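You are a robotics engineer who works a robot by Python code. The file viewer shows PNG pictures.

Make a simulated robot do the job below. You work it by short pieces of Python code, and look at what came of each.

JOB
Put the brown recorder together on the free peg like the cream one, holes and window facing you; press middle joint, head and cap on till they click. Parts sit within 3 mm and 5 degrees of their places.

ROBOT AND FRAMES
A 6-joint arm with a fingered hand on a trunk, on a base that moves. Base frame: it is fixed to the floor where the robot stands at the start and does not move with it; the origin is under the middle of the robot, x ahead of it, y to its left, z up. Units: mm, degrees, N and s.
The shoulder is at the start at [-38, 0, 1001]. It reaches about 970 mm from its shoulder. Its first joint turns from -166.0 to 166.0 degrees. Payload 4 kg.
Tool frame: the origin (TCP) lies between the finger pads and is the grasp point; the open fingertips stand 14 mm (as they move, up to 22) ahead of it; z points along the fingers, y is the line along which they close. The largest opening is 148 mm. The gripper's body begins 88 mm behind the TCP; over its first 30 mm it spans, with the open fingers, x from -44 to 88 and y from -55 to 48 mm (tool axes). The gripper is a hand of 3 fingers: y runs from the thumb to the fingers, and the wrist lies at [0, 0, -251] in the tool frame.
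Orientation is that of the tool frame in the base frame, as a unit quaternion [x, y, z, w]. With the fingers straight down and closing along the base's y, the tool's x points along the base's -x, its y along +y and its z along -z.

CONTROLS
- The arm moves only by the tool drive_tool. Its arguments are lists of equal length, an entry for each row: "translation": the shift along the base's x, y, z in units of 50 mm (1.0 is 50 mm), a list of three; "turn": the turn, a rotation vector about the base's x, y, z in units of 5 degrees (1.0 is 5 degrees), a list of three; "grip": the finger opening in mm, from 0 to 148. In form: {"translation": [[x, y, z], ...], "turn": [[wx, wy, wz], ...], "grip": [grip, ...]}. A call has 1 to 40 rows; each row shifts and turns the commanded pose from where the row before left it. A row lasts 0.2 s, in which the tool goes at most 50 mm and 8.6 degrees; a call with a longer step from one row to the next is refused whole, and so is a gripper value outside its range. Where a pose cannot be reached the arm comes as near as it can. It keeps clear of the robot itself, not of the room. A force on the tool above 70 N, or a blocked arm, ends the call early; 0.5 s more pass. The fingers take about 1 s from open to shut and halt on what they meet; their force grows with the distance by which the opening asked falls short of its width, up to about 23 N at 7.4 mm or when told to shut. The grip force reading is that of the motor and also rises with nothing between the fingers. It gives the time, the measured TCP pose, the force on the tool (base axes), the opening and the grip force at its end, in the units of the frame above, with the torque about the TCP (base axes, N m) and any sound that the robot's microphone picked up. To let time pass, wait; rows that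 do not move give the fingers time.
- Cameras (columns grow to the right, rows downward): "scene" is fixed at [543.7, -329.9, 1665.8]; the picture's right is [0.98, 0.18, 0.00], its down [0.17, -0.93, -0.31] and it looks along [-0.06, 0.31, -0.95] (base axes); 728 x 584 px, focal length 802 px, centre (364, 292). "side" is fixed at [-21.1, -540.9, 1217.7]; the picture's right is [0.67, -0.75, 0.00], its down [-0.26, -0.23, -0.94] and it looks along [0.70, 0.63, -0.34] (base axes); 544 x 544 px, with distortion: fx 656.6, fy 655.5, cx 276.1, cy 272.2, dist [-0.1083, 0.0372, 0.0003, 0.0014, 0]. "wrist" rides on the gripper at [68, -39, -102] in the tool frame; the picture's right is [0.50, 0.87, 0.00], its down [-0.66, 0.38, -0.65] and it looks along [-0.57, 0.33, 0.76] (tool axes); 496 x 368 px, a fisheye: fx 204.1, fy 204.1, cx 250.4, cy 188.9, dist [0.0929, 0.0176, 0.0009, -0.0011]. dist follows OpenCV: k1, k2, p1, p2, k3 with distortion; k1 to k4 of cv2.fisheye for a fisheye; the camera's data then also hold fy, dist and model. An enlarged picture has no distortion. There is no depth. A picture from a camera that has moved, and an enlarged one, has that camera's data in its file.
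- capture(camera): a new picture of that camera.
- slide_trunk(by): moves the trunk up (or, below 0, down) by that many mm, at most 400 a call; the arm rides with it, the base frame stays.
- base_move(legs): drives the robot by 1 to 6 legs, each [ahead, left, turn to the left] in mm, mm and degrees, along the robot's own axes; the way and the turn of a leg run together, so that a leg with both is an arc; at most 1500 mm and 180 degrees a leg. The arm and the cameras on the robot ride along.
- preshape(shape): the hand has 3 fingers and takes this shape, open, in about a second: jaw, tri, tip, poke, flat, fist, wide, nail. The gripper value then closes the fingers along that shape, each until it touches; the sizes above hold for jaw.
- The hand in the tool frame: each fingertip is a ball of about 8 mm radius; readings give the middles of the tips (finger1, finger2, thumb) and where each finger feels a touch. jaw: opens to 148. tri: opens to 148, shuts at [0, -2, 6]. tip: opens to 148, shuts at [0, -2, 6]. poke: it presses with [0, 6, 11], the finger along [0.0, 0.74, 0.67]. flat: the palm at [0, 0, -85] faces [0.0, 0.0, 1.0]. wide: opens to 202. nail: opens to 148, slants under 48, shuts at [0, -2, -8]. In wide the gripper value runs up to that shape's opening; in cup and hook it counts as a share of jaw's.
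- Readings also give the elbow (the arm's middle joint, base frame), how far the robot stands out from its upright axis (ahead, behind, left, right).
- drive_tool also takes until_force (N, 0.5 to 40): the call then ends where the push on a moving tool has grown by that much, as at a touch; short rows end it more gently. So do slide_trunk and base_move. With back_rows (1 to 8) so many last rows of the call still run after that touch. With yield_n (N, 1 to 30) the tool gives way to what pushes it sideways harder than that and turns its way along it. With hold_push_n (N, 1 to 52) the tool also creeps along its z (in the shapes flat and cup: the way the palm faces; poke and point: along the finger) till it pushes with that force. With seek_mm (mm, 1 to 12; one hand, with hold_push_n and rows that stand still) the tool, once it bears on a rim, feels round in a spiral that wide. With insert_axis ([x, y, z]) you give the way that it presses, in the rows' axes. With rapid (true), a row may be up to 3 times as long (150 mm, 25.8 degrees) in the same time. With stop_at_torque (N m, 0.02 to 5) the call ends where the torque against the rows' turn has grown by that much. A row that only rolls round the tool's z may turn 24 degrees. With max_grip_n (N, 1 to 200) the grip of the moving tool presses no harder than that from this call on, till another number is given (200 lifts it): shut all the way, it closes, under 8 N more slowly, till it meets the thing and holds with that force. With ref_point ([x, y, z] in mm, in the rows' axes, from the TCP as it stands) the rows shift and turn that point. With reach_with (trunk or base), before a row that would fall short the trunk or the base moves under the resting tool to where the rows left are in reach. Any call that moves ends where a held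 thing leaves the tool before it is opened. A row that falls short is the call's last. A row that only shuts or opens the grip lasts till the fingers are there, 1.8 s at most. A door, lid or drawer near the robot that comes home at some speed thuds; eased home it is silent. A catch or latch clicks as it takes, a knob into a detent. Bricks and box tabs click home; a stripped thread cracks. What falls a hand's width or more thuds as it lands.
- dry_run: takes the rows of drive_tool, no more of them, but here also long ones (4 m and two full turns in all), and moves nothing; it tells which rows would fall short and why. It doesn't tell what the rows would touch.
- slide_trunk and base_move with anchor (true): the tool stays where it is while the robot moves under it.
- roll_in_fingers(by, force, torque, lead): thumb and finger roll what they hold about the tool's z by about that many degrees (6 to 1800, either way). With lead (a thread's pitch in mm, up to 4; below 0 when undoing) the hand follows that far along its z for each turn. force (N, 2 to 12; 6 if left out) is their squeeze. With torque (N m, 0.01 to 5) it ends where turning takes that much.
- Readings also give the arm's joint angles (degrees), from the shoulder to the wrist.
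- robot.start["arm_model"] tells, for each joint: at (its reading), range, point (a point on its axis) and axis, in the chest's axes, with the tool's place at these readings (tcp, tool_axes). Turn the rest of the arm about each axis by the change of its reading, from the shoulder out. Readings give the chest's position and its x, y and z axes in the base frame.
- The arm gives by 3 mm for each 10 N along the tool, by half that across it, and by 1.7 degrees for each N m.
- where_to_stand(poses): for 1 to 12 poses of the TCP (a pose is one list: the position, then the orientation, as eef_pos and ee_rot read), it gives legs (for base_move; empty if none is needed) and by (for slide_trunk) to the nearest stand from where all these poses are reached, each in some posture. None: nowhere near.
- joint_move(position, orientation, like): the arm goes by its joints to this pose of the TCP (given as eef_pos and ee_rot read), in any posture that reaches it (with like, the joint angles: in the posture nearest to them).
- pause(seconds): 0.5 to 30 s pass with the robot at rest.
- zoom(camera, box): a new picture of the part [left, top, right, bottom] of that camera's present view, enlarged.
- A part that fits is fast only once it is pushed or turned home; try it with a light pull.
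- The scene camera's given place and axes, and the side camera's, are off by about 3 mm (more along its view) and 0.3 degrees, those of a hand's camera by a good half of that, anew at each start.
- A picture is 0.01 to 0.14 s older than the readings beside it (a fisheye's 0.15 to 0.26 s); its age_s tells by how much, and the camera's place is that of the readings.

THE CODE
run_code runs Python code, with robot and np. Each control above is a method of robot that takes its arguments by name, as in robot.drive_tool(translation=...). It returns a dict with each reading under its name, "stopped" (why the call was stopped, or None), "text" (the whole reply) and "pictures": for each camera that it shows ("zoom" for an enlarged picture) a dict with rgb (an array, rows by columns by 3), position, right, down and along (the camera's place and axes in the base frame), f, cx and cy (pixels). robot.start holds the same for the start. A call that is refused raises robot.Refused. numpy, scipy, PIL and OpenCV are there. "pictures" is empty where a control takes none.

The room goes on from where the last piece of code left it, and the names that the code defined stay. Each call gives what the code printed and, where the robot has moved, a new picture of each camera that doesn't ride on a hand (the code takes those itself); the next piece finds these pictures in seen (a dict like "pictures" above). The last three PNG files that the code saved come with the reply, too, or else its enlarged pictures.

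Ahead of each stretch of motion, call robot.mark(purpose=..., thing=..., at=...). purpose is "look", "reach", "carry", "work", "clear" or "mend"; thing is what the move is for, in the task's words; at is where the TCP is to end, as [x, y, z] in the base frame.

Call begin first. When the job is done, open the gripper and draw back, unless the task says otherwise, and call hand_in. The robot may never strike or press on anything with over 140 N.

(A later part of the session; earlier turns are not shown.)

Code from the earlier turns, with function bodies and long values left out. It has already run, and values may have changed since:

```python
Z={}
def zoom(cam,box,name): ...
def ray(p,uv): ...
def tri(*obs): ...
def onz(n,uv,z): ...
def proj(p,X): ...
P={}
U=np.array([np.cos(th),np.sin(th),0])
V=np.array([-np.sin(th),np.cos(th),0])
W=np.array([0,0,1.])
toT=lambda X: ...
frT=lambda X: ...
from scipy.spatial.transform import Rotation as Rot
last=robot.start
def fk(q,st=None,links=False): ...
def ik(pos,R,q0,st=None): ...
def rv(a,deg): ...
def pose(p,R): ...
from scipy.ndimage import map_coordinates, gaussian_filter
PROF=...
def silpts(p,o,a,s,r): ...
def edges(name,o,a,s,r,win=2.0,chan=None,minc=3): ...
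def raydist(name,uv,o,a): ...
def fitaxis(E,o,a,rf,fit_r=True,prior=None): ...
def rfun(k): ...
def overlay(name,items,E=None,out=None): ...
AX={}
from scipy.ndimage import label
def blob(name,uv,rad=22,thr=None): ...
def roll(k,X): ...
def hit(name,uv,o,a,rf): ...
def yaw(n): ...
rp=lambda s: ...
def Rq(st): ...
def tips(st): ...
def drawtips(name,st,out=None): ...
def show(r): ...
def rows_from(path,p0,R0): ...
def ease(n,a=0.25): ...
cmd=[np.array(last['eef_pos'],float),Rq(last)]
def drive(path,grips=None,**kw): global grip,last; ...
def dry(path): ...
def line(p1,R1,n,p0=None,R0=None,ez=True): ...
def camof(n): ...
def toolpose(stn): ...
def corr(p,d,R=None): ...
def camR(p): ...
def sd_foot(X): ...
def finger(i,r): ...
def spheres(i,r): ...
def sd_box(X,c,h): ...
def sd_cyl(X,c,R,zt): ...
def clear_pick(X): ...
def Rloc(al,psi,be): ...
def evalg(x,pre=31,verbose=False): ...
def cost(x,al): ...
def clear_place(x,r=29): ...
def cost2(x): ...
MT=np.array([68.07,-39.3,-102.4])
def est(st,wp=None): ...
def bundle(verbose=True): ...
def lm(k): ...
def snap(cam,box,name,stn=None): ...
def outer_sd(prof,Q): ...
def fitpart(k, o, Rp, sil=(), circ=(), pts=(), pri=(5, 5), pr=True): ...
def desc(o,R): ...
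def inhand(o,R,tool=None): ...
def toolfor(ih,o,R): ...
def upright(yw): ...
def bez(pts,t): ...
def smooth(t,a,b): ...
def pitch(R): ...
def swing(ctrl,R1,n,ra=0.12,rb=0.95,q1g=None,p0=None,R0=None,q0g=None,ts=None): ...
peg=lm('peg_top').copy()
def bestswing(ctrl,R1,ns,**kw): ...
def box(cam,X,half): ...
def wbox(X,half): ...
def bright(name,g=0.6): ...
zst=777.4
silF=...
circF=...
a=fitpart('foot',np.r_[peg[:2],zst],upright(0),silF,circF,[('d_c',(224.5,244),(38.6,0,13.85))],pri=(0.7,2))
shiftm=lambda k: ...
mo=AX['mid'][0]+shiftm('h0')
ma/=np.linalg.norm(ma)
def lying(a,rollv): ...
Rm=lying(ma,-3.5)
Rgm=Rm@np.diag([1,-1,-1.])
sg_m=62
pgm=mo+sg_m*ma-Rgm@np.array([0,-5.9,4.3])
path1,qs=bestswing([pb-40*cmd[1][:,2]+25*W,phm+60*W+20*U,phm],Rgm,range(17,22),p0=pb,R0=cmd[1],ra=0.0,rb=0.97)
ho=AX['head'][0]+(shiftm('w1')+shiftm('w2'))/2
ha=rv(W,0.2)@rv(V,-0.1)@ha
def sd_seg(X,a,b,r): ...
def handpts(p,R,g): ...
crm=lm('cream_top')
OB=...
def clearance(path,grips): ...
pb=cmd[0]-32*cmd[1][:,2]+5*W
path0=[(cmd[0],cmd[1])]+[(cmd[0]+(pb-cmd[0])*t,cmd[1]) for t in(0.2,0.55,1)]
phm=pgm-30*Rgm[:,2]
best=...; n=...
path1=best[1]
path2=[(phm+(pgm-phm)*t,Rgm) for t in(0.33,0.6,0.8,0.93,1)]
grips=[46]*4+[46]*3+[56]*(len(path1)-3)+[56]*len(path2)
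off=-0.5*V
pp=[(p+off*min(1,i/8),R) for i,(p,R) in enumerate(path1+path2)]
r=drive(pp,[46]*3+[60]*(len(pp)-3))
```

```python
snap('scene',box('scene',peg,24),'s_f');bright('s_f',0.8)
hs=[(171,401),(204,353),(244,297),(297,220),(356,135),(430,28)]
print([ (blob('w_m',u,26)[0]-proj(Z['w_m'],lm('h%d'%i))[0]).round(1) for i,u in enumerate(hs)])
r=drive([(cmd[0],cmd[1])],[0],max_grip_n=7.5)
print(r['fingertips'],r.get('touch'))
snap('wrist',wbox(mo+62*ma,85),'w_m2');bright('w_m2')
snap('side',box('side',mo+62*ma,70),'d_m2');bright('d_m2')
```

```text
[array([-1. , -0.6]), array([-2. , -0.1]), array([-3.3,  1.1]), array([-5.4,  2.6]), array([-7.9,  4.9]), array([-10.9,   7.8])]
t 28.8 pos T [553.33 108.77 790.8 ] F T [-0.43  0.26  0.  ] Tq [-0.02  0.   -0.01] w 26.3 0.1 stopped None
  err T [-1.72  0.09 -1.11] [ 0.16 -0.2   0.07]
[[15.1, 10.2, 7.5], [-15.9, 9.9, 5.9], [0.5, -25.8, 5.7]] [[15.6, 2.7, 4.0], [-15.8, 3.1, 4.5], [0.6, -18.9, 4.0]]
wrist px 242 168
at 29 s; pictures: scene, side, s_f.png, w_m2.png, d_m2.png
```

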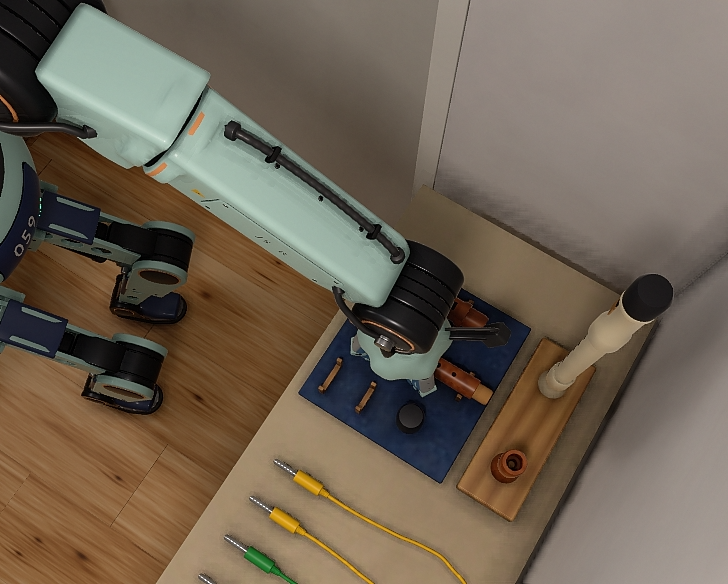

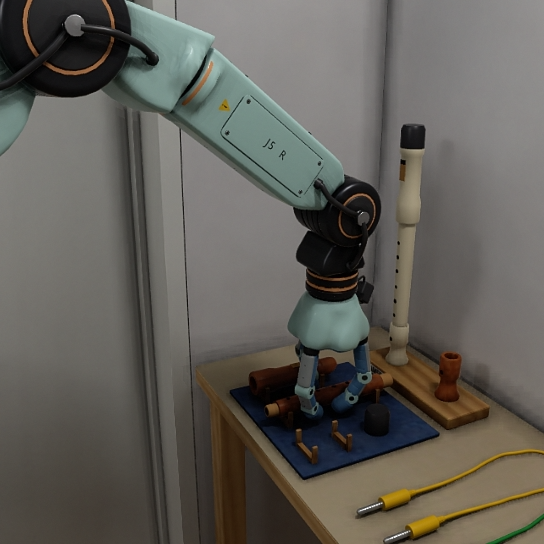

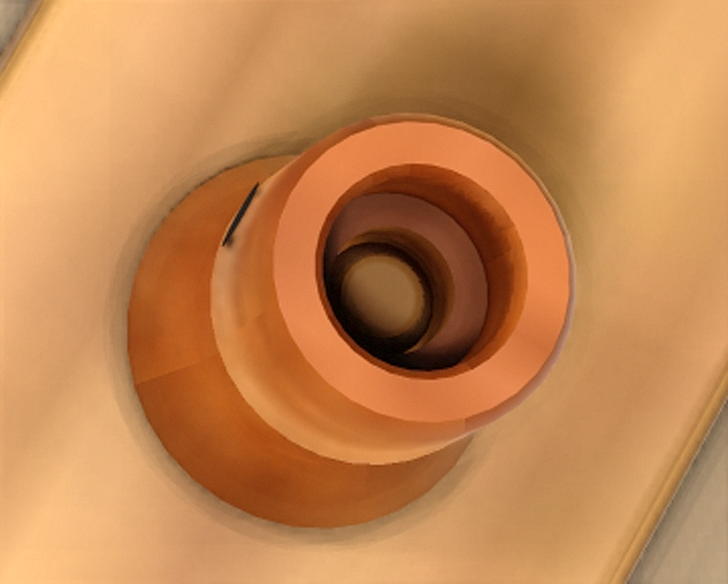

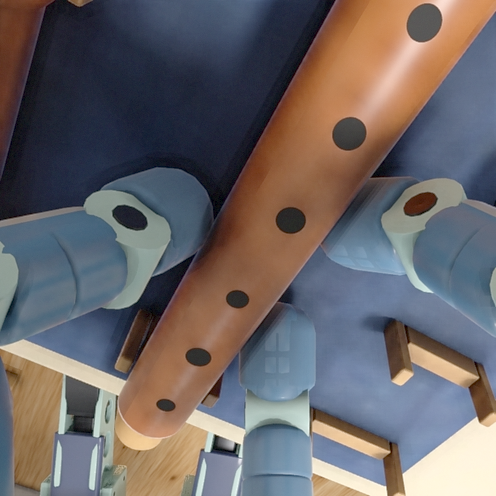

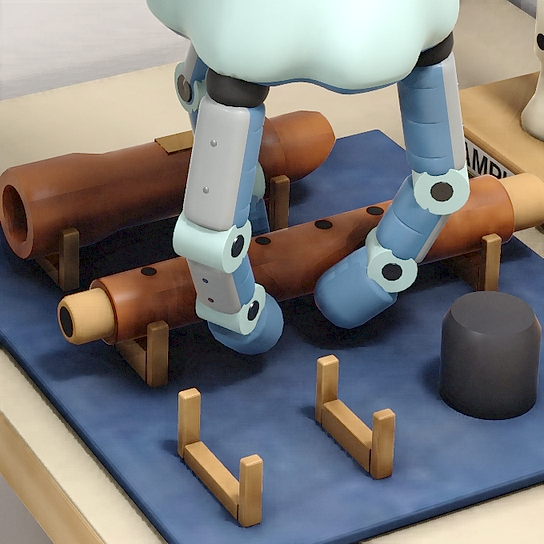

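```python
r=drive([(cmd[0],cmd[1])],[0],max_grip_n=16)
print(r['fingertips'],r.get('touch'))
snap('wrist',wbox(mo+62*ma,85),'w_m2');bright('w_m2')
snap('side',box('side',mo+72*ma,72),'d_m2');bright('d_m2')
# foot on the peg
silF=[('d_f',u) for u in[(213,120),(206,190),(202,255),(212,290),(200,340),(169,385),(371,145),(365,215),(358,275),(338,350),(359,420),(290,464),(220,453)]]+[('s_f',u) for u in[(128,330),(160,225),(230,168),(175,463),(310,527),(420,495),(575,280),(430,114)]]
circF=[('d_f',u,58.5,12.4) for u in[(280,88),(219,113),(250,145),(310,155),(368,130),(345,103)]]+[('s_f',u,58.5,12.4) for u in[(274,260),(420,121),(569,270),(420,421),(315,375),(525,163)]]+[('s_f',(211,300),31,13.45),('s_f',(370,464),31,13.45)]
FOOT=fitpart('foot',np.r_[peg[:2],zst],upright(0),silF,circF,[('d_f',(221,242),(38.6,0,13.85)),('s_f',(241,214),(38.6,0,13.85))],pri=(3,3));desc(*FOOT);print(yaw(FOOT[1][:,2]))
zs=FOOT[0][2]+58.5
print([np.linalg.norm(onz('s_f',u,zs)-FOOT[0]-58.5*FOOT[1][:,0]).round(2) for u in[(317,265),(420,163),(527,270),(425,379)]])
```

```text
t 29.5 pos T [554.82 107.76 790.  ] F T [ 0.48 -3.04  0.8 ] Tq [-0.06  0.01 -0.05] w 16.5 1.9 stopped None
  err T [-0.23 -0.92 -1.91] [ 0.05 -0.22  0.07]
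[[8.0, 7.7, 6.9], [-10.3, 6.9, 8.3], [0.5, -25.8, 5.7]] [[8.4, 0.6, 7.3], [-10.2, 1.5, 5.2], [-0.5, -20.0, 4.3]]
wrist px 242 168
res [-0.06 -0.17 -0.54 -0.01  0.18  0.03 -0.21  0.1   0.06  0.43  0.14  0.01
  0.09  0.05  0.33  0.45  0.2  -0.1  -0.13 -0.14  0.26  0.09  0.01  0.29
  0.03  0.09  0.22  0.18  0.28  0.06  0.11  0.39  0.55  0.04  0.22 -0.38
 -0.16 -0.34  0.08]
sd [0.11 0.08 0.15 0.19 0.24 0.61]
o [714.24  61.69 777.9 ] axis [-0.  0.  1.] hole [-1.   -0.02 -0.  ]
1.1506533938013555
[np.float64(8.95), np.float64(9.15), np.float64(8.79), np.float64(8.8)]
at 30 s; pictures: scene, side, w_m2.png, d_m2.png
```

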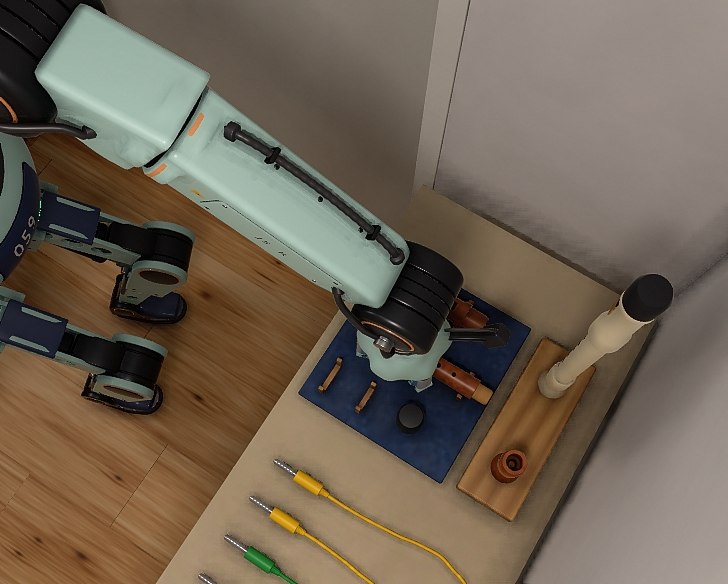

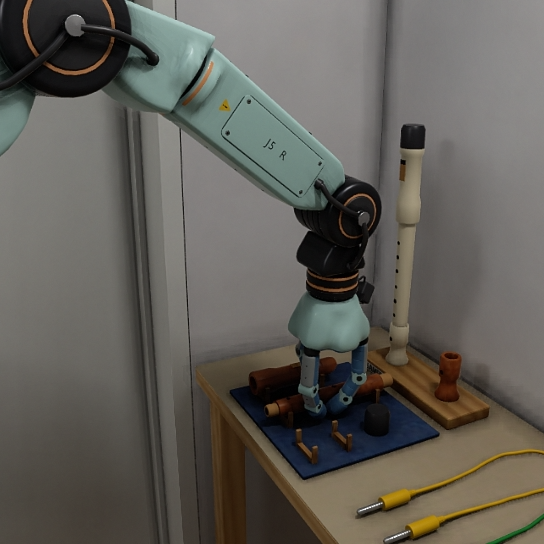

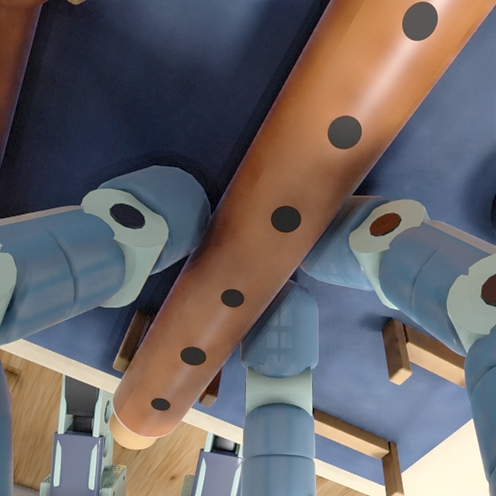

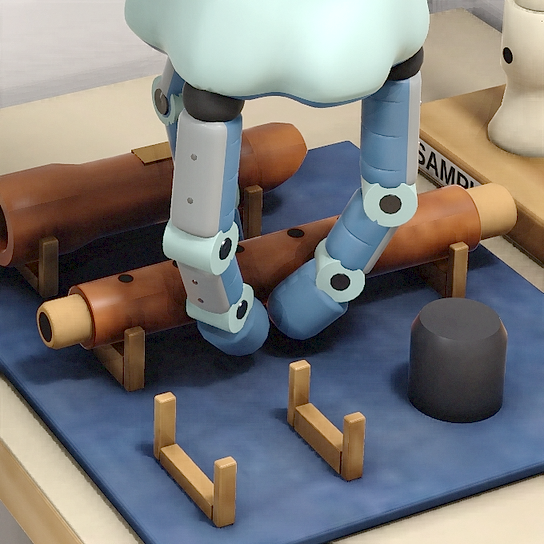

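```python
p_=cmd[0]-1.5*V
r=drive([(p_,cmd[1])]*3,[0]*3,max_grip_n=18)
print(r['text'])
snap('wrist',wbox(mo+62*ma,85),'w_m2');bright('w_m2')
snap('side',box('side',mo+72*ma,72),'d_m2');bright('d_m2')
```

```text
t 30.3 pos T [554.9  106.49 791.  ] F T [0.  0.  0.1] Tq [0. 0. 0.] w 17.3 18.1 stopped None
  err T [-0.15 -0.68 -0.91] [ 0.16 -0.2   0.07]
time: 30.3
eef_pos: [554.2, -110.1, 791.0]
ee_rot: [0.982, -0.188, 0.008, -0.031]
wrist_force: [0.0, 0.0, 0.1]
mean force: [0.24, -0.19, 0.35]
torque: [0.0, 0.0, 0.0]
gripper_width: 17.3
gripper_force: 18.1
shape: jaw
fingertips: [[5.3, 4.6, 5.2], [-6.1, 3.5, 5.1], [0.2, -25.2, 5.2]]
touch: [-, -, [-0.5, -20.5, 3.9]]
joint angles: [12.4, 36.7, 0.0, 80.4, 7.7, 51.2, 94.8]
elbow: [263.4, -57.4, 1225.7]
joints allow a turn about the tool's z of: [70.0, -260.0]
trunk travel left (down, up): [-150.0, 167.0]
robot x, y, heading: [0.7, -1.7, -0.1]
stands out: [658.0, 316.0, 361.0, 260.0]
chest position: [-67.0, -0.3, 1007.6]
chest axes: [[0.9806, 0.0001, -0.1961], [-0.0001, 1.0, 0.0], [0.1961, 0.0, 0.9806]]
wrist px 239 166
at 30 s; pictures: scene, side, w_m2.png, d_m2.png
```

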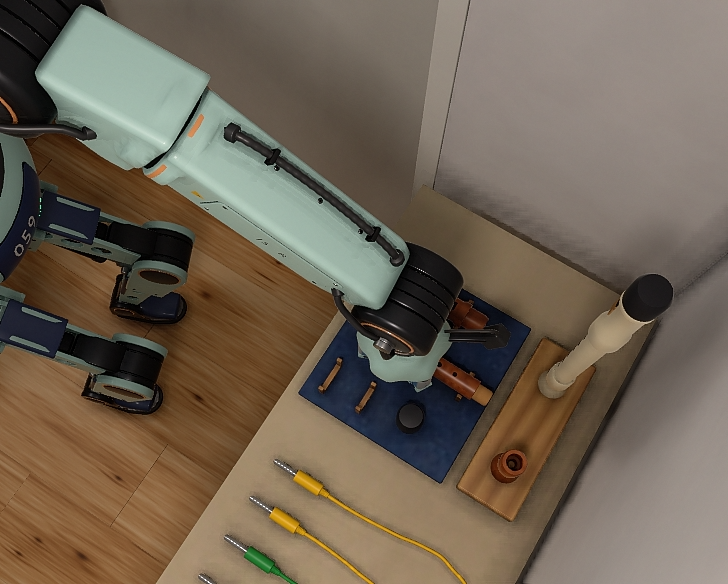

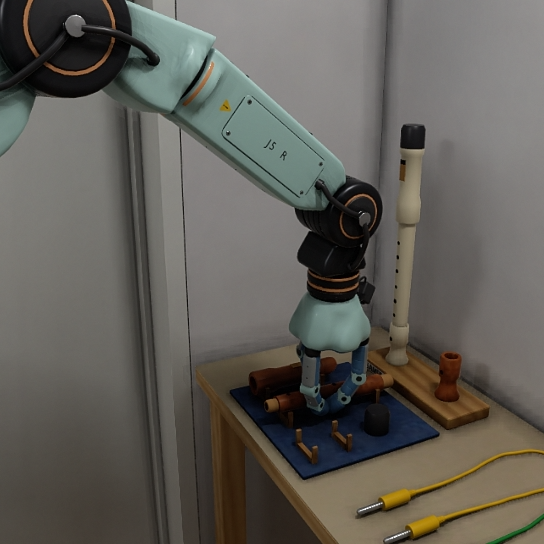

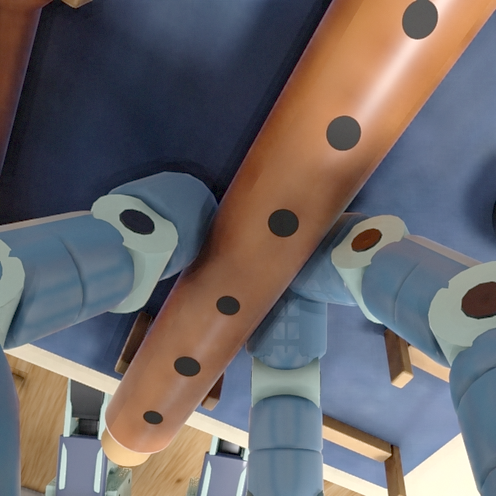

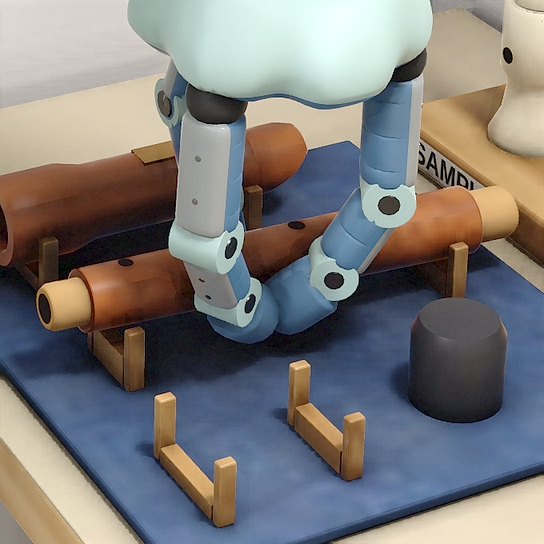

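```python
PROF['mid']=[(-13,7),(-11,7.9),(0,7.9),(0.01,10.45),(150.3,11.75),(150.31,9.2),(165,9.2),(168.3,7.5)]
HS_M=[(16.6,0,10.8),(37.5,0,11.0),(58.5,0,11.2),(81.4,0,11.44),(101.4,0,11.63),(121.3,0,11.78)]
hs=[(152,417),(187,366),(228,305),(283,223),(343,133),(420,19)]
pts=[('w_m2',blob('w_m2',u,26,thr=None)[0],HS_M[i]) for i,u in enumerate(hs)];print([p[1] for p in pts])
sil=[('w_m2',u) for u in[(108,410),(145,335),(225,192),(280,88),(325,10),(170,443),(235,360),(350,203),(420,105),(485,15)]]
a=fitpart('mid',mo,Rm,sil,(),pts,pri=(10,10));desc(*a)
tool=Z['w_m2']['tool'];ih=inhand(*a,tool);print('in tool',ih[0]+61*ih[1][:,0],ih[1])
pts2=[('d_m2',(126,262),HS_M[0]),('d_m2',(297,225),HS_M[3]),('d_m2',(44,309),(-13,0,0))]
sil2=[('d_m2',u) for u in[(85,268),(160,252),(260,235),(335,218),(455,187),(100,329),(170,314),(400,262),(470,243)]]
b=fitpart('mid',*a,sil2,(),pts2,pri=(3,3));desc(*b)
print((tips(last)-a[0])@a[1])
overlay('w_m2',[('mid',a[0],a[1][:,0])]);overlay('d_m2',[('mid',b[0],b[1][:,0])])
```

```text
[array([153.19, 417.63]), array([187.21, 366.55]), array([228.26, 305.59]), array([283.48, 223.16]), array([343.57, 133.36]), array([420.02,  19.31])]
res [-0.72  0.19 -0.    0.4   0.1   0.07  0.74  0.35 -0.09 -0.31  0.15  0.
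  0.09  0.14  0.    0.03 -0.09  0.08 -0.01 -0.11 -0.12 -0.13]
sd [0.16 0.11 0.28 0.6  0.33 0.09]
o [492.37 117.45 794.4 ] axis [ 1.   -0.   -0.04] hole [ 0.04 -0.01  1.  ]
in tool [ -0.91 -11.11  -0.39] [[ 1.    0.01  0.04]
 [ 0.01 -1.   -0.05]
 [ 0.04  0.05 -1.  ]]
res [-0.36 -0.46 -2.01 -1.8  -0.17 -0.38 -0.48 -1.75 -2.19  0.22  0.2  -0.18
  0.14 -0.08 -0.12]
sd [2.01 1.42 1.39 1.34 0.59 0.55]
o [493.37 117.76 793.47] axis [ 1.   -0.01 -0.04] hole [0.04 0.02 1.  ]
[[ 68.18 -15.23  -6.13]
 [ 56.77 -14.23  -6.44]
 [ 62.78  14.49  -4.83]]
at 30 s; pictures: ov_w_m2.png, ov_d_m2.png
```

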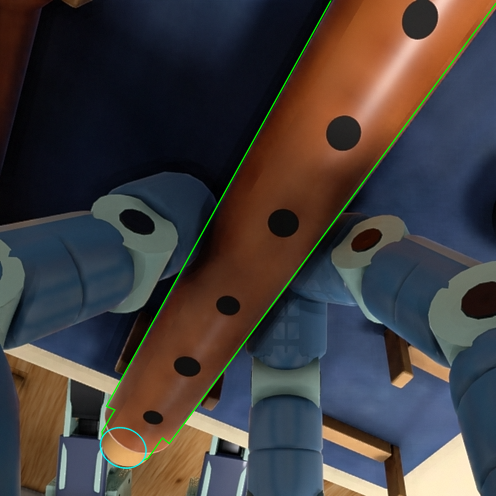

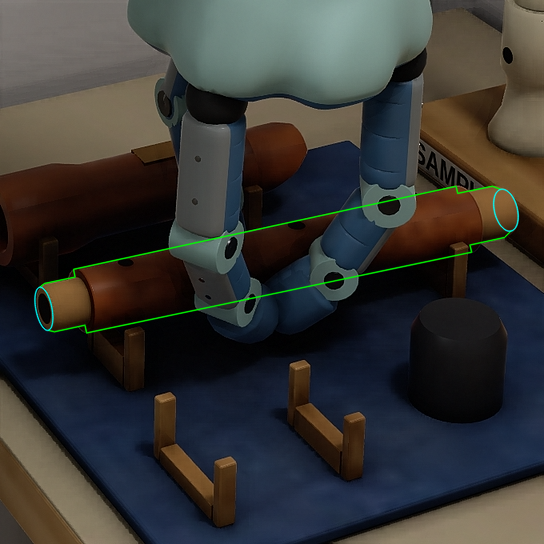

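```python
sock=FOOT[0]+58.5*FOOT[1][:,0]
IH=ih
pM,RM=toolfor(IH,sock,upright(1.0))
robot.mark(purpose='carry',thing='middle joint',at=[float(x) for x in pM])
r=drive(line(cmd[0]+28*W,cmd[1],4))
print(r['fingertips'],r.get('touch'))
def wholes(name,ih,half=85,show=True):
    o,R=cmd[0]+cmd[1]@ih[0],cmd[1]@ih[1]
    snap('wrist',[242-85,168-85,242+85,168+85],name);tool=Z[name]['tool']
    o,R=tool[0]+tool[1]@ih[0],tool[1]@ih[1];pts=[]
    im=Z[name]['rgb'].astype(float)
    for h in HS_M:
        uv=proj(Z[name],o+R@np.array(h))[0]
        if uv.min()<14 or uv.max()>482: continue
        x0,y0=int(uv[0]),int(uv[1]);ch=gaussian_filter(im[...,0]-im[...,2],1.0)
        xa,ya=max(0,x0-28),max(0,y0-28);sub=ch[ya:y0+29,xa:x0+29]
        v0=ch[y0,x0];lb,_=label(sub<v0+0.45*(np.percentile(sub,70)-v0));m=lb==lb[y0-ya,x0-xa];ys,xs=np.nonzero(m)
        b=np.array([xs.mean()+xa+.5,ys.mean()+ya+.5]);print('  hole',h[0],b,b-uv,m.sum());pts.append((name,b,h))
    bright(name);return pts,o,R
pts,o_,R_=wholes('w_m3',IH)
```

```text
t 31.4 pos T [556.01 107.48 819.4 ] F T [ 0.83  0.88 -0.1 ] Tq [-0.03 -0.   -0.01] w 17.3 18.3 stopped None
  err T [ 0.96  0.31 -0.51] [0.01 0.   0.08]
[[5.3, 4.6, 5.2], [-6.1, 3.5, 5.1], [0.2, -25.2, 5.2]] [None, None, [-0.1, -20.8, 4.4]]
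  hole 16.6 [142.51 411.75] [-0.81 -0.12] 203
  hole 37.5 [176.92 360.16] [-0.46 -0.69] 398
  hole 58.5 [218.17 298.64] [-0.25 -0.75] 338
  hole 81.4 [273.88 215.71] [ 0.25 -1.04] 669
  hole 101.4 [334.47 125.48] [ 0.28 -0.58] 926
at 31 s; pictures: scene, side, w_m3.png
```

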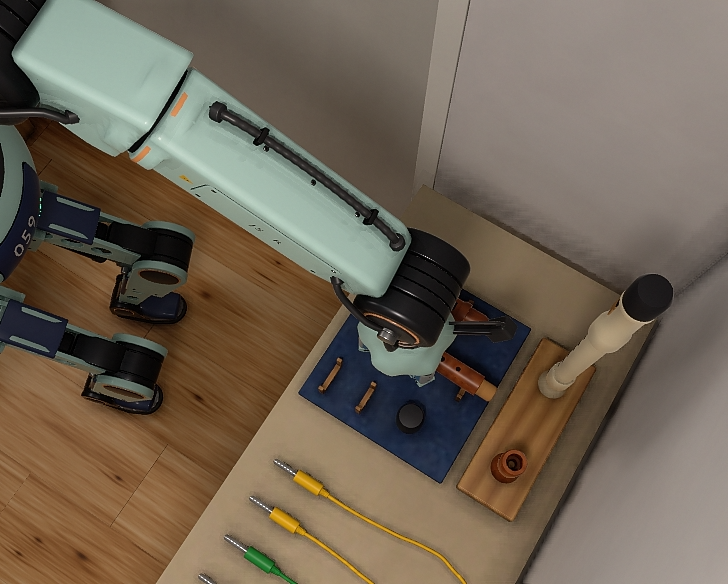

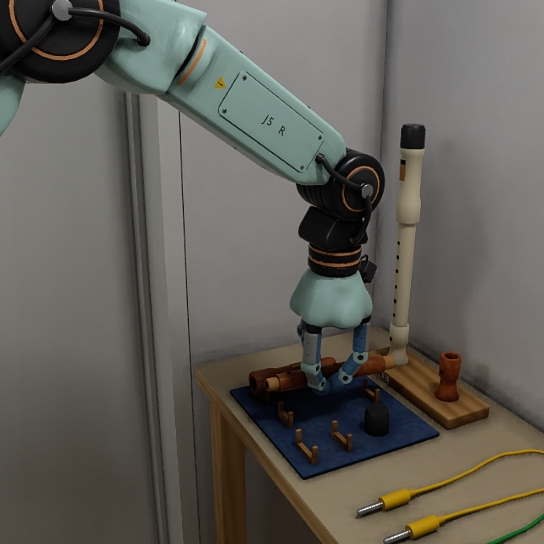

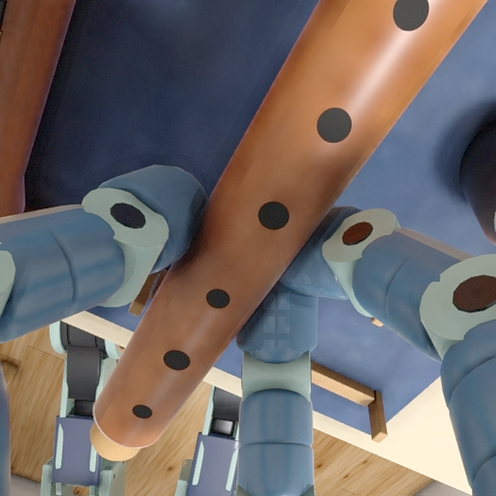

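```python
def partclear(k,ih,path,skip=()):
    pr=np.array(PROF[k]);s=np.linspace(pr[0,0],pr[-1,0],40);rad=np.interp(s,pr[:,0],pr[:,1]);out={}
    for i,(p,R) in enumerate(path):
        X=p+R@ih[0]+np.outer(s,R@ih[1][:,0])
        for kk,f in OB.items():
            if kk in skip: continue
            d=(f(X)-rad).min()
            if kk not in out or d<out[kk][0]: out[kk]=(round(float(d),1),i)
    print('part',out)
OB.pop('mid')
p1,R1=toolfor(IH,sock+19*W,upright(1.0));print(toT(p1),toT(R1[:,2]))
path,qs=bestswing([cmd[0]+70*W+10*U,p1+50*W-50*U,p1],R1,range(20,25),ra=0.03,rb=0.95)
print(qs[[0,5,10,15,-1]]);clearance(path,[17]*len(path));partclear('mid',IH,path);dry(path)
r=drive(path)
print(r['fingertips'],r.get('touch'),r['joint angles'])
pts,o_,R_=wholes('w_m4',IH)
snap('side',box('side',sock+15*W,36),'d_m4');bright('d_m4')
snap('side',box('side',sock+110*W,75),'d_m5');bright('d_m5')
```

```text
[715.26  50.79 917.44] [1.   0.07 0.04]
rows 24 min |j6| 0.8
[[ 12.41  34.39   0.    79.19   7.18  54.98  95.47]
 [ 12.78  26.6    0.    87.55   6.59  42.71  94.96]
 [ 13.49  17.93   0.   106.01   5.08   3.39  93.68]
 [ 14.91  24.39   0.   112.87   3.57 -39.45  92.4 ]
 [ 16.31  41.16   0.   102.34   2.5  -66.55  91.5 ]]
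{'cap': (30.2, 0), 'head': (42.6, 0), 'cream': (53.6, 2), 'built': (40.7, 23), 'mat': (42.7, 0), 'wall': (68.3, 23)}
part {'cap': (45.0, 0), 'head': (48.1, 0), 'cream': (47.1, 5), 'built': (-0.5, 23), 'mat': (44.3, 0), 'wall': (74.1, 23)}
max step 12.691275043587174 5.96608893162415
every row is in reach
fingertips at the last pose, as now bent (base frame): [[686.0, -228.0, 922.0], [686.0, -227.0, 911.0], [695.0, -199.0, 917.0]]
t 36.6 pos T [714.62  50.46 918.  ] F T [-0.48 -0.95 -0.1 ] Tq [0.01 0.02 0.04] w 17.3 18.0 stopped None
  err T [-0.64 -0.32  0.56] [-0.2  -0.05  0.14]
[[5.3, 4.6, 5.2], [-6.1, 3.5, 5.1], [0.2, -25.2, 5.2]] [None, None, [-0.5, -20.8, 3.3]] [16.3, 41.0, 0.0, 102.4, 2.5, -66.5, 91.3]
  hole 16.6 [141.44 410.94] [-1.87 -0.92] 210
  hole 37.5 [175.66 359.91] [-1.72 -0.94] 413
  hole 58.5 [216.82 299.05] [-1.6  -0.34] 334
  hole 81.4 [272.87 216.71] [-0.76 -0.04] 671
  hole 101.4 [333.99 127.02] [-0.2   0.96] 926
at 37 s; pictures: scene, side, w_m4.png, d_m4.png, d_m5.png
```

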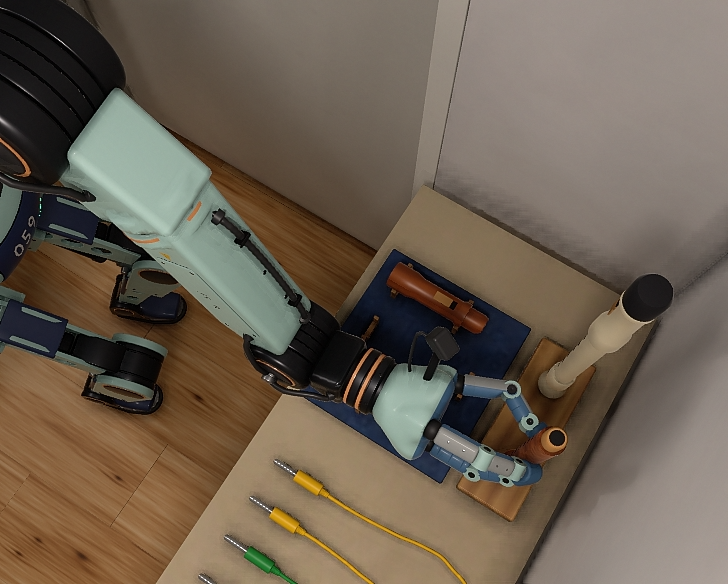

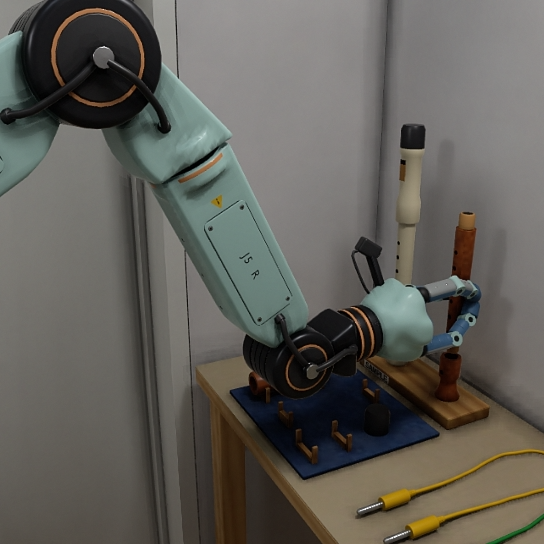

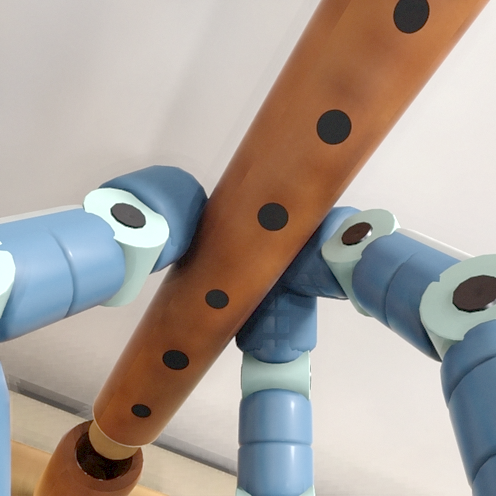

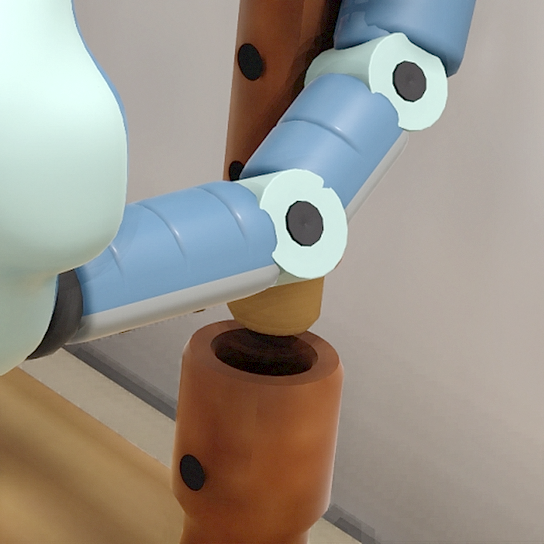

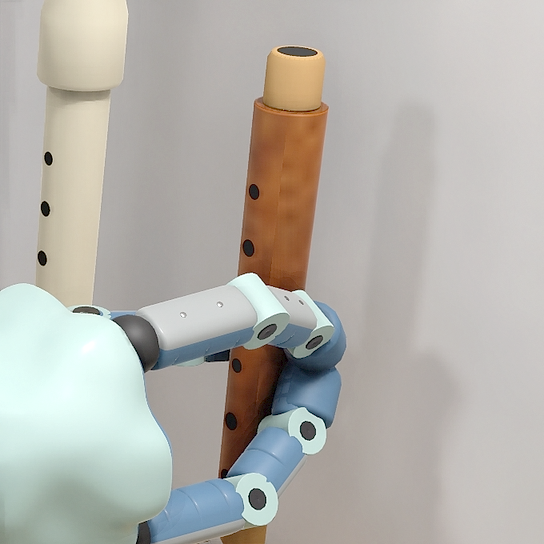

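```python
snap('wrist',wbox(sock+6*W,32),'w_m5');bright('w_m5')
snap('scene',box('scene',sock+130*W,36),'s_m5');bright('s_m5',0.8)
```

```text
wrist px 192 237
at 37 s; pictures: w_m5.png, s_m5.png
```

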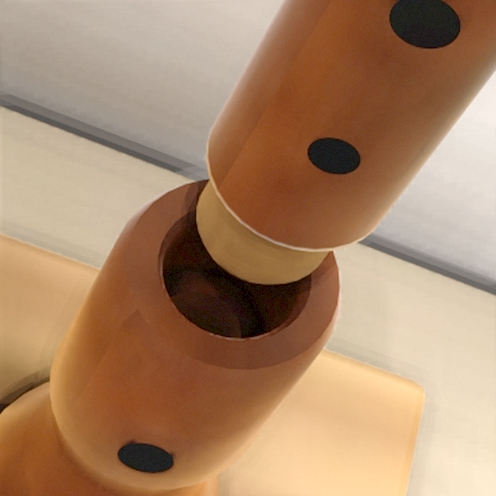

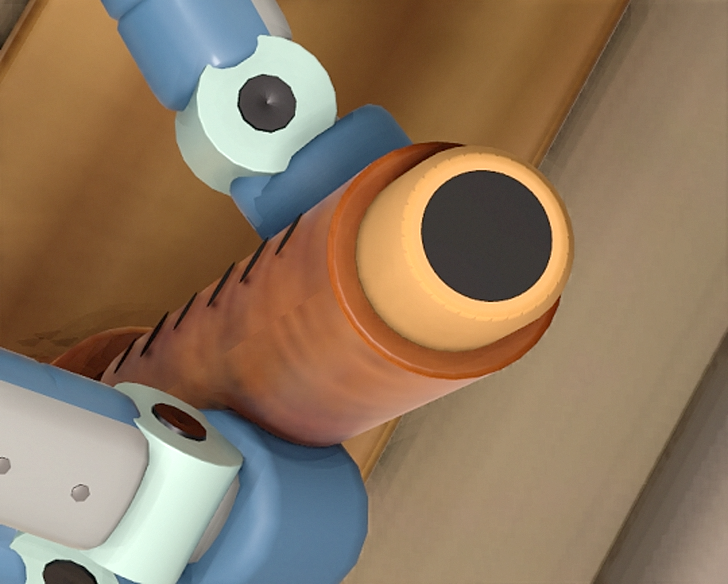

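```python
o0,R0_=cmd[0]+cmd[1]@IH[0],cmd[1]@IH[1]
ptsF=[('d_m4',(250,62),HS_M[1]),('d_m5',(254,191.5),HS_M[5]),('d_m5',(248.5,247.5),HS_M[4]),('d_m5',(236.5,365.5),HS_M[2]),('d_m5',(231,421),HS_M[1]),('d_m5',(297.5,51),(168.5,0,0)),('s_m5',(487,236),(168.5,0,0)),('s_m5',(288,233),HS_M[5]),('s_m5',(254,259),HS_M[4]),('s_m5',(221,284),HS_M[3]),('s_m5',(154,334),HS_M[1])]
silF=[('d_m5',u) for u in[(254,110),(247,180),(238,265),(226,390),(327,115),(317,200),(307,280)]]+[('d_m4',u) for u in[(238,15),(230,100),(224,170),(323,285),(321,310),(227,303)]]+[('s_m5',u) for u in[(345,183),(310,208),(420,404),(350,438)]]
circF=[('s_m5',u,150.3,11.75) for u in[(329,258),(360,335),(445,378),(525,350),(400,149)]]
MIDF=fitpart('mid',o0,R0_,silF,circF,ptsF,pri=(3,2));desc(*MIDF);print('yaw',yaw(MIDF[1][:,2]),'tenon-socket',toT(MIDF[0]-13*MIDF[1][:,0]-sock),toT(MIDF[1][:,0])*57.3)
silW=[('w_m5',u) for u in[(207,145),(240,78),(280,5),(380,225),(440,142),(490,72)]]+[('w_m4',u) for u in[(225,170),(270,90),(315,10),(345,195),(410,105),(475,12)]]
circW=[('w_m5',u,0,10.45) for u in[(207,165),(240,220),(300,249),(355,242)]]
ptsW=pts+[('w_m5',(334,156),HS_M[0]),('w_m5',(425,22),HS_M[1])]
MIDW=fitpart('mid',o0,R0_,silW,circW,ptsW,pri=(3,2));desc(*MIDW);print('yaw',yaw(MIDW[1][:,2]),toT(MIDW[1][:,0])*57.3)
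FW=fitpart('foot',*FOOT,[('w_m5',u) for u in[(120,232),(85,297),(53,365),(325,345),(280,403),(240,457)]],[('w_m5',u,58.5,8.9) for u in[(160,262),(185,315),(250,339),(300,315)]]+[('w_m5',u,58.5,12.4) for u in[(131,255),(160,325),(240,370),(310,350),(339,295),(190,185)]],[('w_m5',(145,457),(38.6,0,13.85))],pri=(3,0.3))
desc(*FW);print('foot yaw',yaw(FW[1][:,2]),'tenon-socket',toT(MIDW[0]-13*MIDW[1][:,0]-FW[0]-58.5*FW[1][:,0]))
print([round(raydist('d_m4',u,sock,W),2) for u in[(323,285),(321,310),(227,303),(183,360),(343,375),(211,345),(318,357)]])
print([round(raydist('w_m5',u,FW[0],FW[1][:,0]),2) for u in[(197,205),(329,256),(120,232),(325,345)]])
overlay('d_m4',[('mid',MIDF[0],MIDF[1][:,0]),('foot',FOOT[0],FOOT[1][:,0])]);overlay('w_m5',[('mid',MIDW[0],MIDW[1][:,0]),('foot',FW[0],FW[1][:,0])])
```

```text
res [-0.06 -0.01  0.23  0.17 -0.03  0.25  0.33  0.14  0.1  -0.04 -0.21 -0.06
 -0.18  0.26  0.35 -0.07  0.09  0.15  0.19  0.11  0.13  0.18 -0.07 -0.62
 -0.09  0.32 -0.22  0.22  0.   -0.49 -0.06 -0.38 -0.23  0.28 -0.03 -0.02
  0.14  0.26 -0.11  0.17 -0.15  0.07 -0.12  0.  ]
sd [0.09 0.09 0.11 0.06 0.07 0.54]
o [714.75  61.47 855.83] axis [-0.   -0.01  1.  ] hole [-1.    0.02 -0.  ]
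yaw -1.2617053875517965 tenon-socket [ 0.64 -0.29  6.43] [-0.16 -0.35 57.3 ]
res [-0.03 -0.04  0.07  0.17 -0.07 -0.31 -0.09 -0.05 -0.03  0.6   0.09 -0.62
  0.14  0.3   0.25  0.17 -0.02 -0.24  0.01  0.04  0.09  0.02 -0.05  0.14
 -0.01 -0.05  0.16 -0.19  0.    0.02]
sd [0.4  0.26 0.26 0.17 0.27 0.49]
o [713.86  61.89 856.23] axis [-0.01 -0.    1.  ] hole [-1.    0.01 -0.01]
yaw -0.5178064431165933 [-0.4  -0.14 57.3 ]
res [ 0.3   0.16 -0.05 -0.03 -0.13  0.06  0.07  0.03  0.04  0.07  0.21  0.51
  0.24  0.31  0.02  0.2   0.1   0.09]
sd [0.43 0.3  0.9  0.28 0.29 0.28]
o [713.54  61.83 777.98] axis [-0. -0.  1.] hole [-1.   -0.02 -0.  ]
foot yaw 1.0804900395941583 tenon-socket [0.51 0.22 6.75]
[np.float64(-8.37), np.float64(-8.5), np.float64(7.02), np.float64(13.31), np.float64(-13.3), np.float64(8.92), np.float64(-8.89)]
[np.float64(7.82), np.float64(-7.71), np.float64(13.75), np.float64(-13.41)]
at 37 s; pictures: ov_d_m4.png, ov_w_m5.png
```

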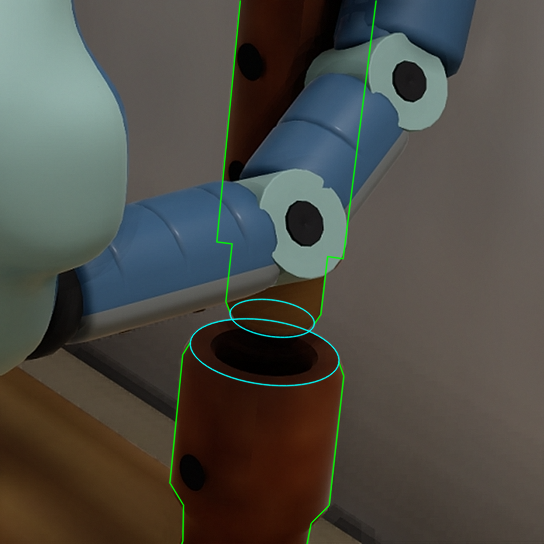

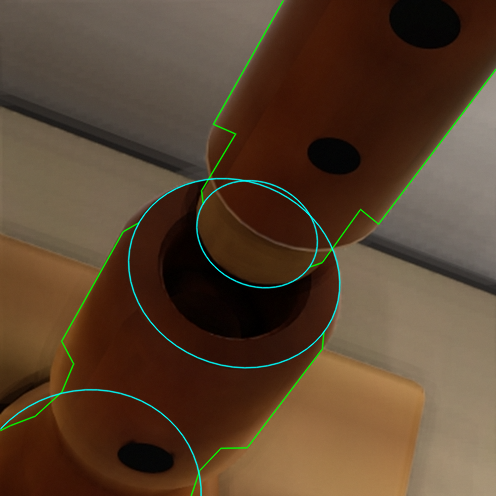

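```python
IH=inhand(*MIDF)
pM,RM=toolfor(IH,sock,upright(0.3))
print(toT(pM-cmd[0]))
pm=pM+14.5*W
path=line(pm,RM,2,ez=False)+line(pM-0.5*W,RM,5,p0=pm,R0=RM,ez=False)
r=drive(path,until_force=6)
print(r['text'])
snap('side',box('side',sock+5*W,36),'d_m6');bright('d_m6')
snap('wrist',wbox(sock+6*W,32),'w_m6');bright('w_m6')
```

```text
[ -0.14   0.77 -19.37]
t 38.6 pos T [715.3   51.71 901.9 ] F T [ 1.28 -0.23  1.2 ] Tq [0.01 0.01 0.03] w 17.3 17.8 stopped stopped in row 7: the force on the tool changed by as much as was asked; the commanded pose now lies on the row's line, as far along as the tool got
  err T [0.18 0.15 4.33] [ 0.13 -0.2  -0.12]
time: 38.6
eef_pos: [682.2, -221.2, 901.9]
ee_rot: [0.686, -0.096, 0.713, 0.11]
wrist_force: [1.1, -0.7, 1.2]
torque: [0.01, 0.01, 0.03]
gripper_width: 17.3
gripper_force: 17.8
shape: jaw
fingertips: [[5.0, 3.2, 6.0], [-6.1, 3.5, 5.1], [0.2, -25.2, 5.2]]
touch: [-, -, [0.1, -20.6, 4.2]]
joint angles: [16.8, 43.0, 0.0, 101.6, 0.5, -67.8, 92.3]
elbow: [275.7, -81.2, 1192.0]
joints allow a turn about the tool's z of: [80.0, -260.0]
trunk travel left (down, up): [-150.0, 167.0]
robot x, y, heading: [0.7, -1.7, -0.1]
stands out: [707.0, 316.0, 361.0, 260.0]
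chest position: [-67.1, -0.3, 1007.6]
chest axes: [[0.9806, 0.0, -0.196], [0.0, 1.0, 0.0], [0.196, 0.0, 0.9806]]
stopped in row 7: the force on the tool changed by as much as was asked; the commanded pose now lies on the row's line, as far along as the tool got
wrist px 201 223
at 39 s; pictures: scene, side, d_m6.png, w_m6.png
```

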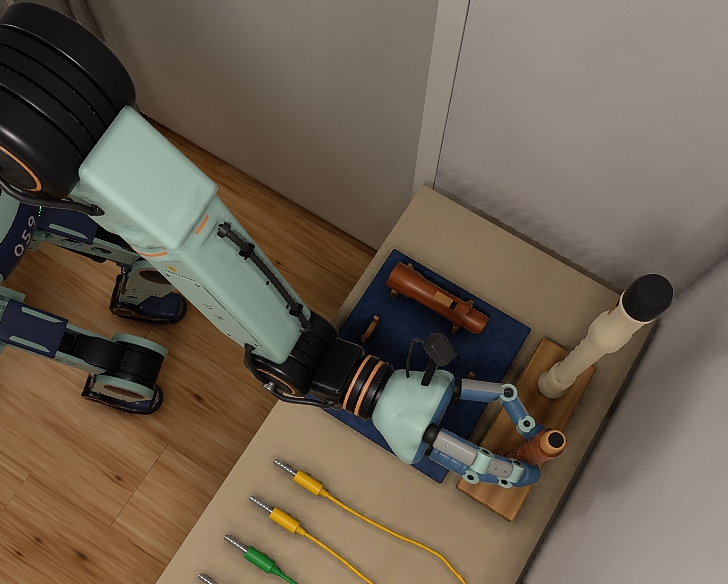

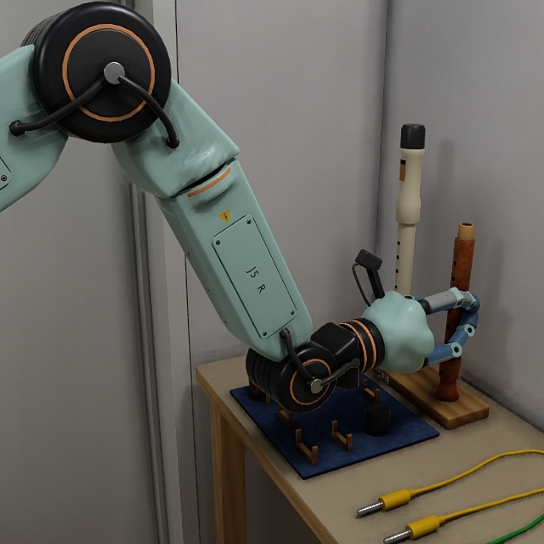

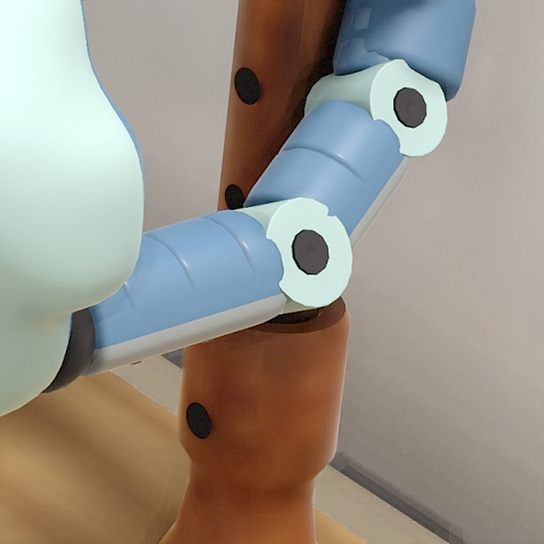

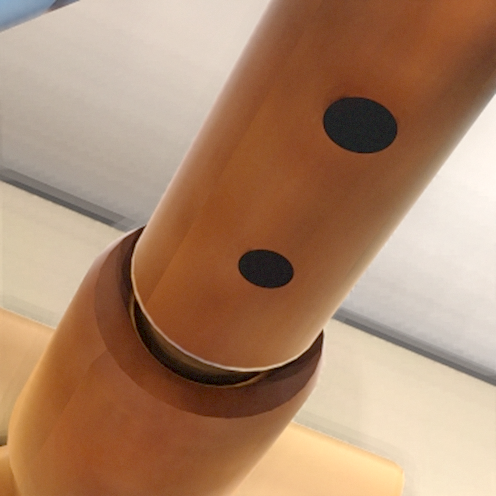

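```python
cmd[0][2]=901.5
robot.mark(purpose='work',thing='middle joint',at=[float(x) for x in pM])
r=drive(line(cmd[0]-7.5*W,cmd[1],6,ez=False),until_force=30,max_grip_n=22)
print(r['text'])
snap('side',box('side',sock+5*W,36),'d_m6');bright('d_m6')
snap('wrist',wbox(sock+6*W,32),'w_m6');bright('w_m6')
```

```text
t 40.3 pos T [714.68  53.51 901.3 ] F T [ 0.39  0.37 10.1 ] Tq [ 0.12 -0.   -0.02] w 17.7 21.8 stopped None
  err T [-0.44  1.95  7.3 ] [ 0.33 -0.65 -0.19]
time: 40.3
eef_pos: [682.3, -219.3, 901.3]
ee_rot: [0.683, -0.097, 0.716, 0.11]
wrist_force: [0.5, 0.2, 10.1]
torque: [0.11, -0.05, -0.02]
gripper_width: 17.7
gripper_force: 21.8
shape: jaw
fingertips: [[4.7, 3.8, 4.8], [-5.0, 4.1, 4.5], [0.2, -25.2, 5.2]]
touch: [-, -, [0.0, -20.1, 4.1]]
joint angles: [16.7, 43.5, 0.0, 101.4, 0.7, -68.5, 92.3]
elbow: [279.1, -80.3, 1190.3]
joints allow a turn about the tool's z of: [80.0, -260.0]
trunk travel left (down, up): [-150.0, 167.0]
robot x, y, heading: [0.7, -1.7, -0.1]
stands out: [706.0, 316.0, 361.0, 260.0]
chest position: [-67.8, 1.2, 1007.5]
chest axes: [[0.9807, 0.0, -0.1954], [0.0, 1.0, -0.0002], [0.1954, 0.0002, 0.9807]]
wrist px 203 220
at 40 s; pictures: scene, side, d_m6.png, w_m6.png
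```

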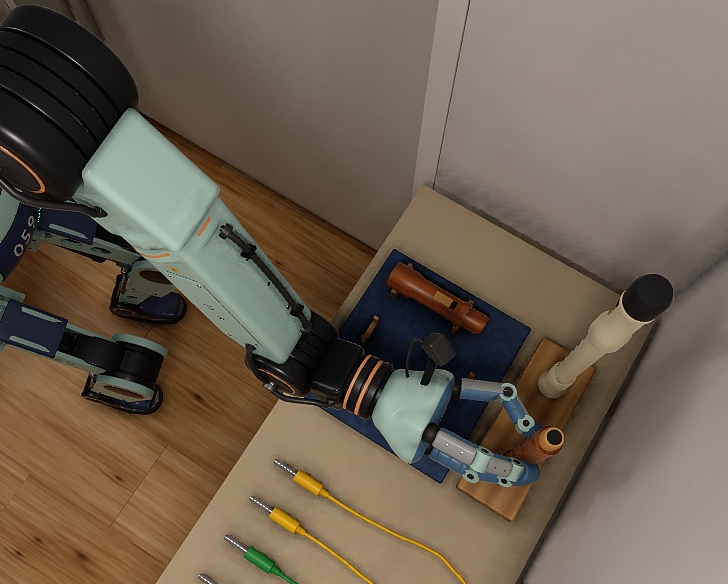

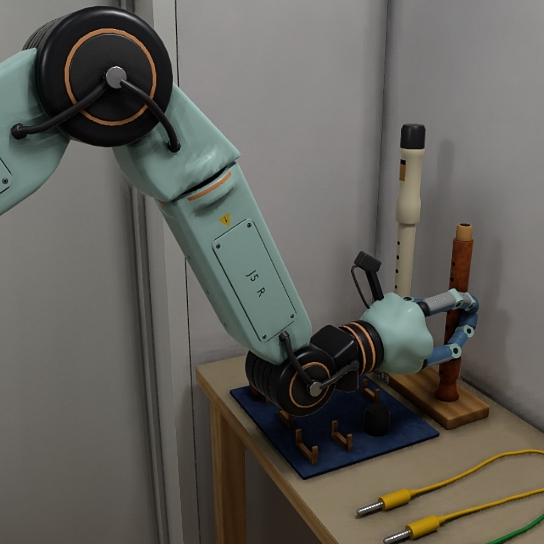

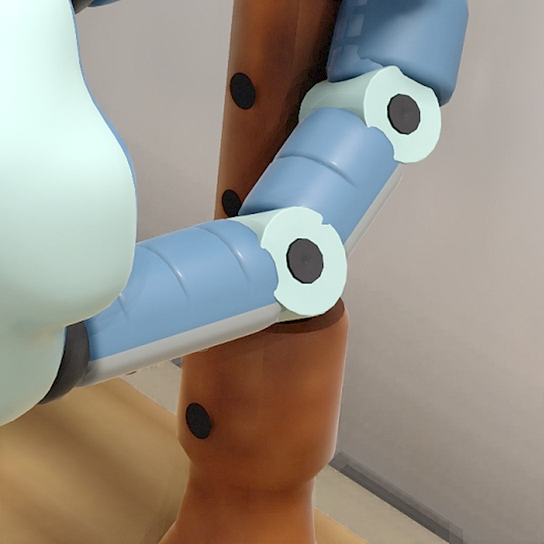

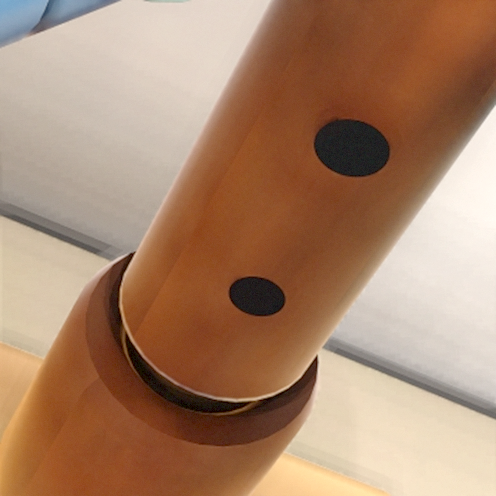

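```python
base_p=np.r_[cmd[0][:2],901.5];base_R=cmd[1].copy()
def pressed(d,k=1.0):   # commanded pose for d mm of overdrive, with the arm's sideways give taken out
    return base_p-d*W-k*0.22*d*V+k*0.05*d*U,rv(V,k*0.07*d)@rv(U,-k*0.04*d)@base_R
r=drive([pressed(d) for d in np.linspace(7.5,16,8)[1:]],until_force=18)
print(r['text'])
snap('side',box('side',sock+5*W,36),'d_m6');bright('d_m6')
snap('wrist',[170,190,234,254],'w_m6');bright('w_m6')
```

```text
t 41.9 pos T [716.4   49.79 896.4 ] F T [ 0.91  0.69 12.4 ] Tq [ 0.24 -0.04 -0.01] w 17.5 22.1 stopped None
  err T [ 0.48  1.75 10.9 ] [ 0.42 -0.91 -0.05]
time: 41.9
eef_pos: [682.5, -223.4, 896.4]
ee_rot: [0.689, -0.094, 0.71, 0.111]
wrist_force: [1.1, 0.3, 12.4]
torque: [0.21, -0.13, -0.01]
gripper_width: 17.5
gripper_force: 22.1
shape: jaw
fingertips: [[4.6, 3.6, 6.8], [-3.6, 3.9, 4.0], [0.2, -25.2, 5.2]]
touch: [-, -, [-0.3, -20.6, 4.2]]
joint angles: [17.0, 43.9, 0.0, 100.9, 0.1, -67.4, 92.1]
elbow: [281.1, -84.6, 1184.7]
joints allow a turn about the tool's z of: [80.0, -260.0]
trunk travel left (down, up): [-150.0, 167.0]
robot x, y, heading: [0.7, -1.7, -0.1]
stands out: [707.0, 316.0, 362.0, 260.0]
chest position: [-68.1, 1.5, 1007.5]
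chest axes: [[0.9808, -0.0001, -0.195], [0.0, 1.0, -0.0005], [0.195, 0.0005, 0.9808]]
heard: snap
at 42 s; pictures: scene, side, d_m6.png, w_m6.png
```

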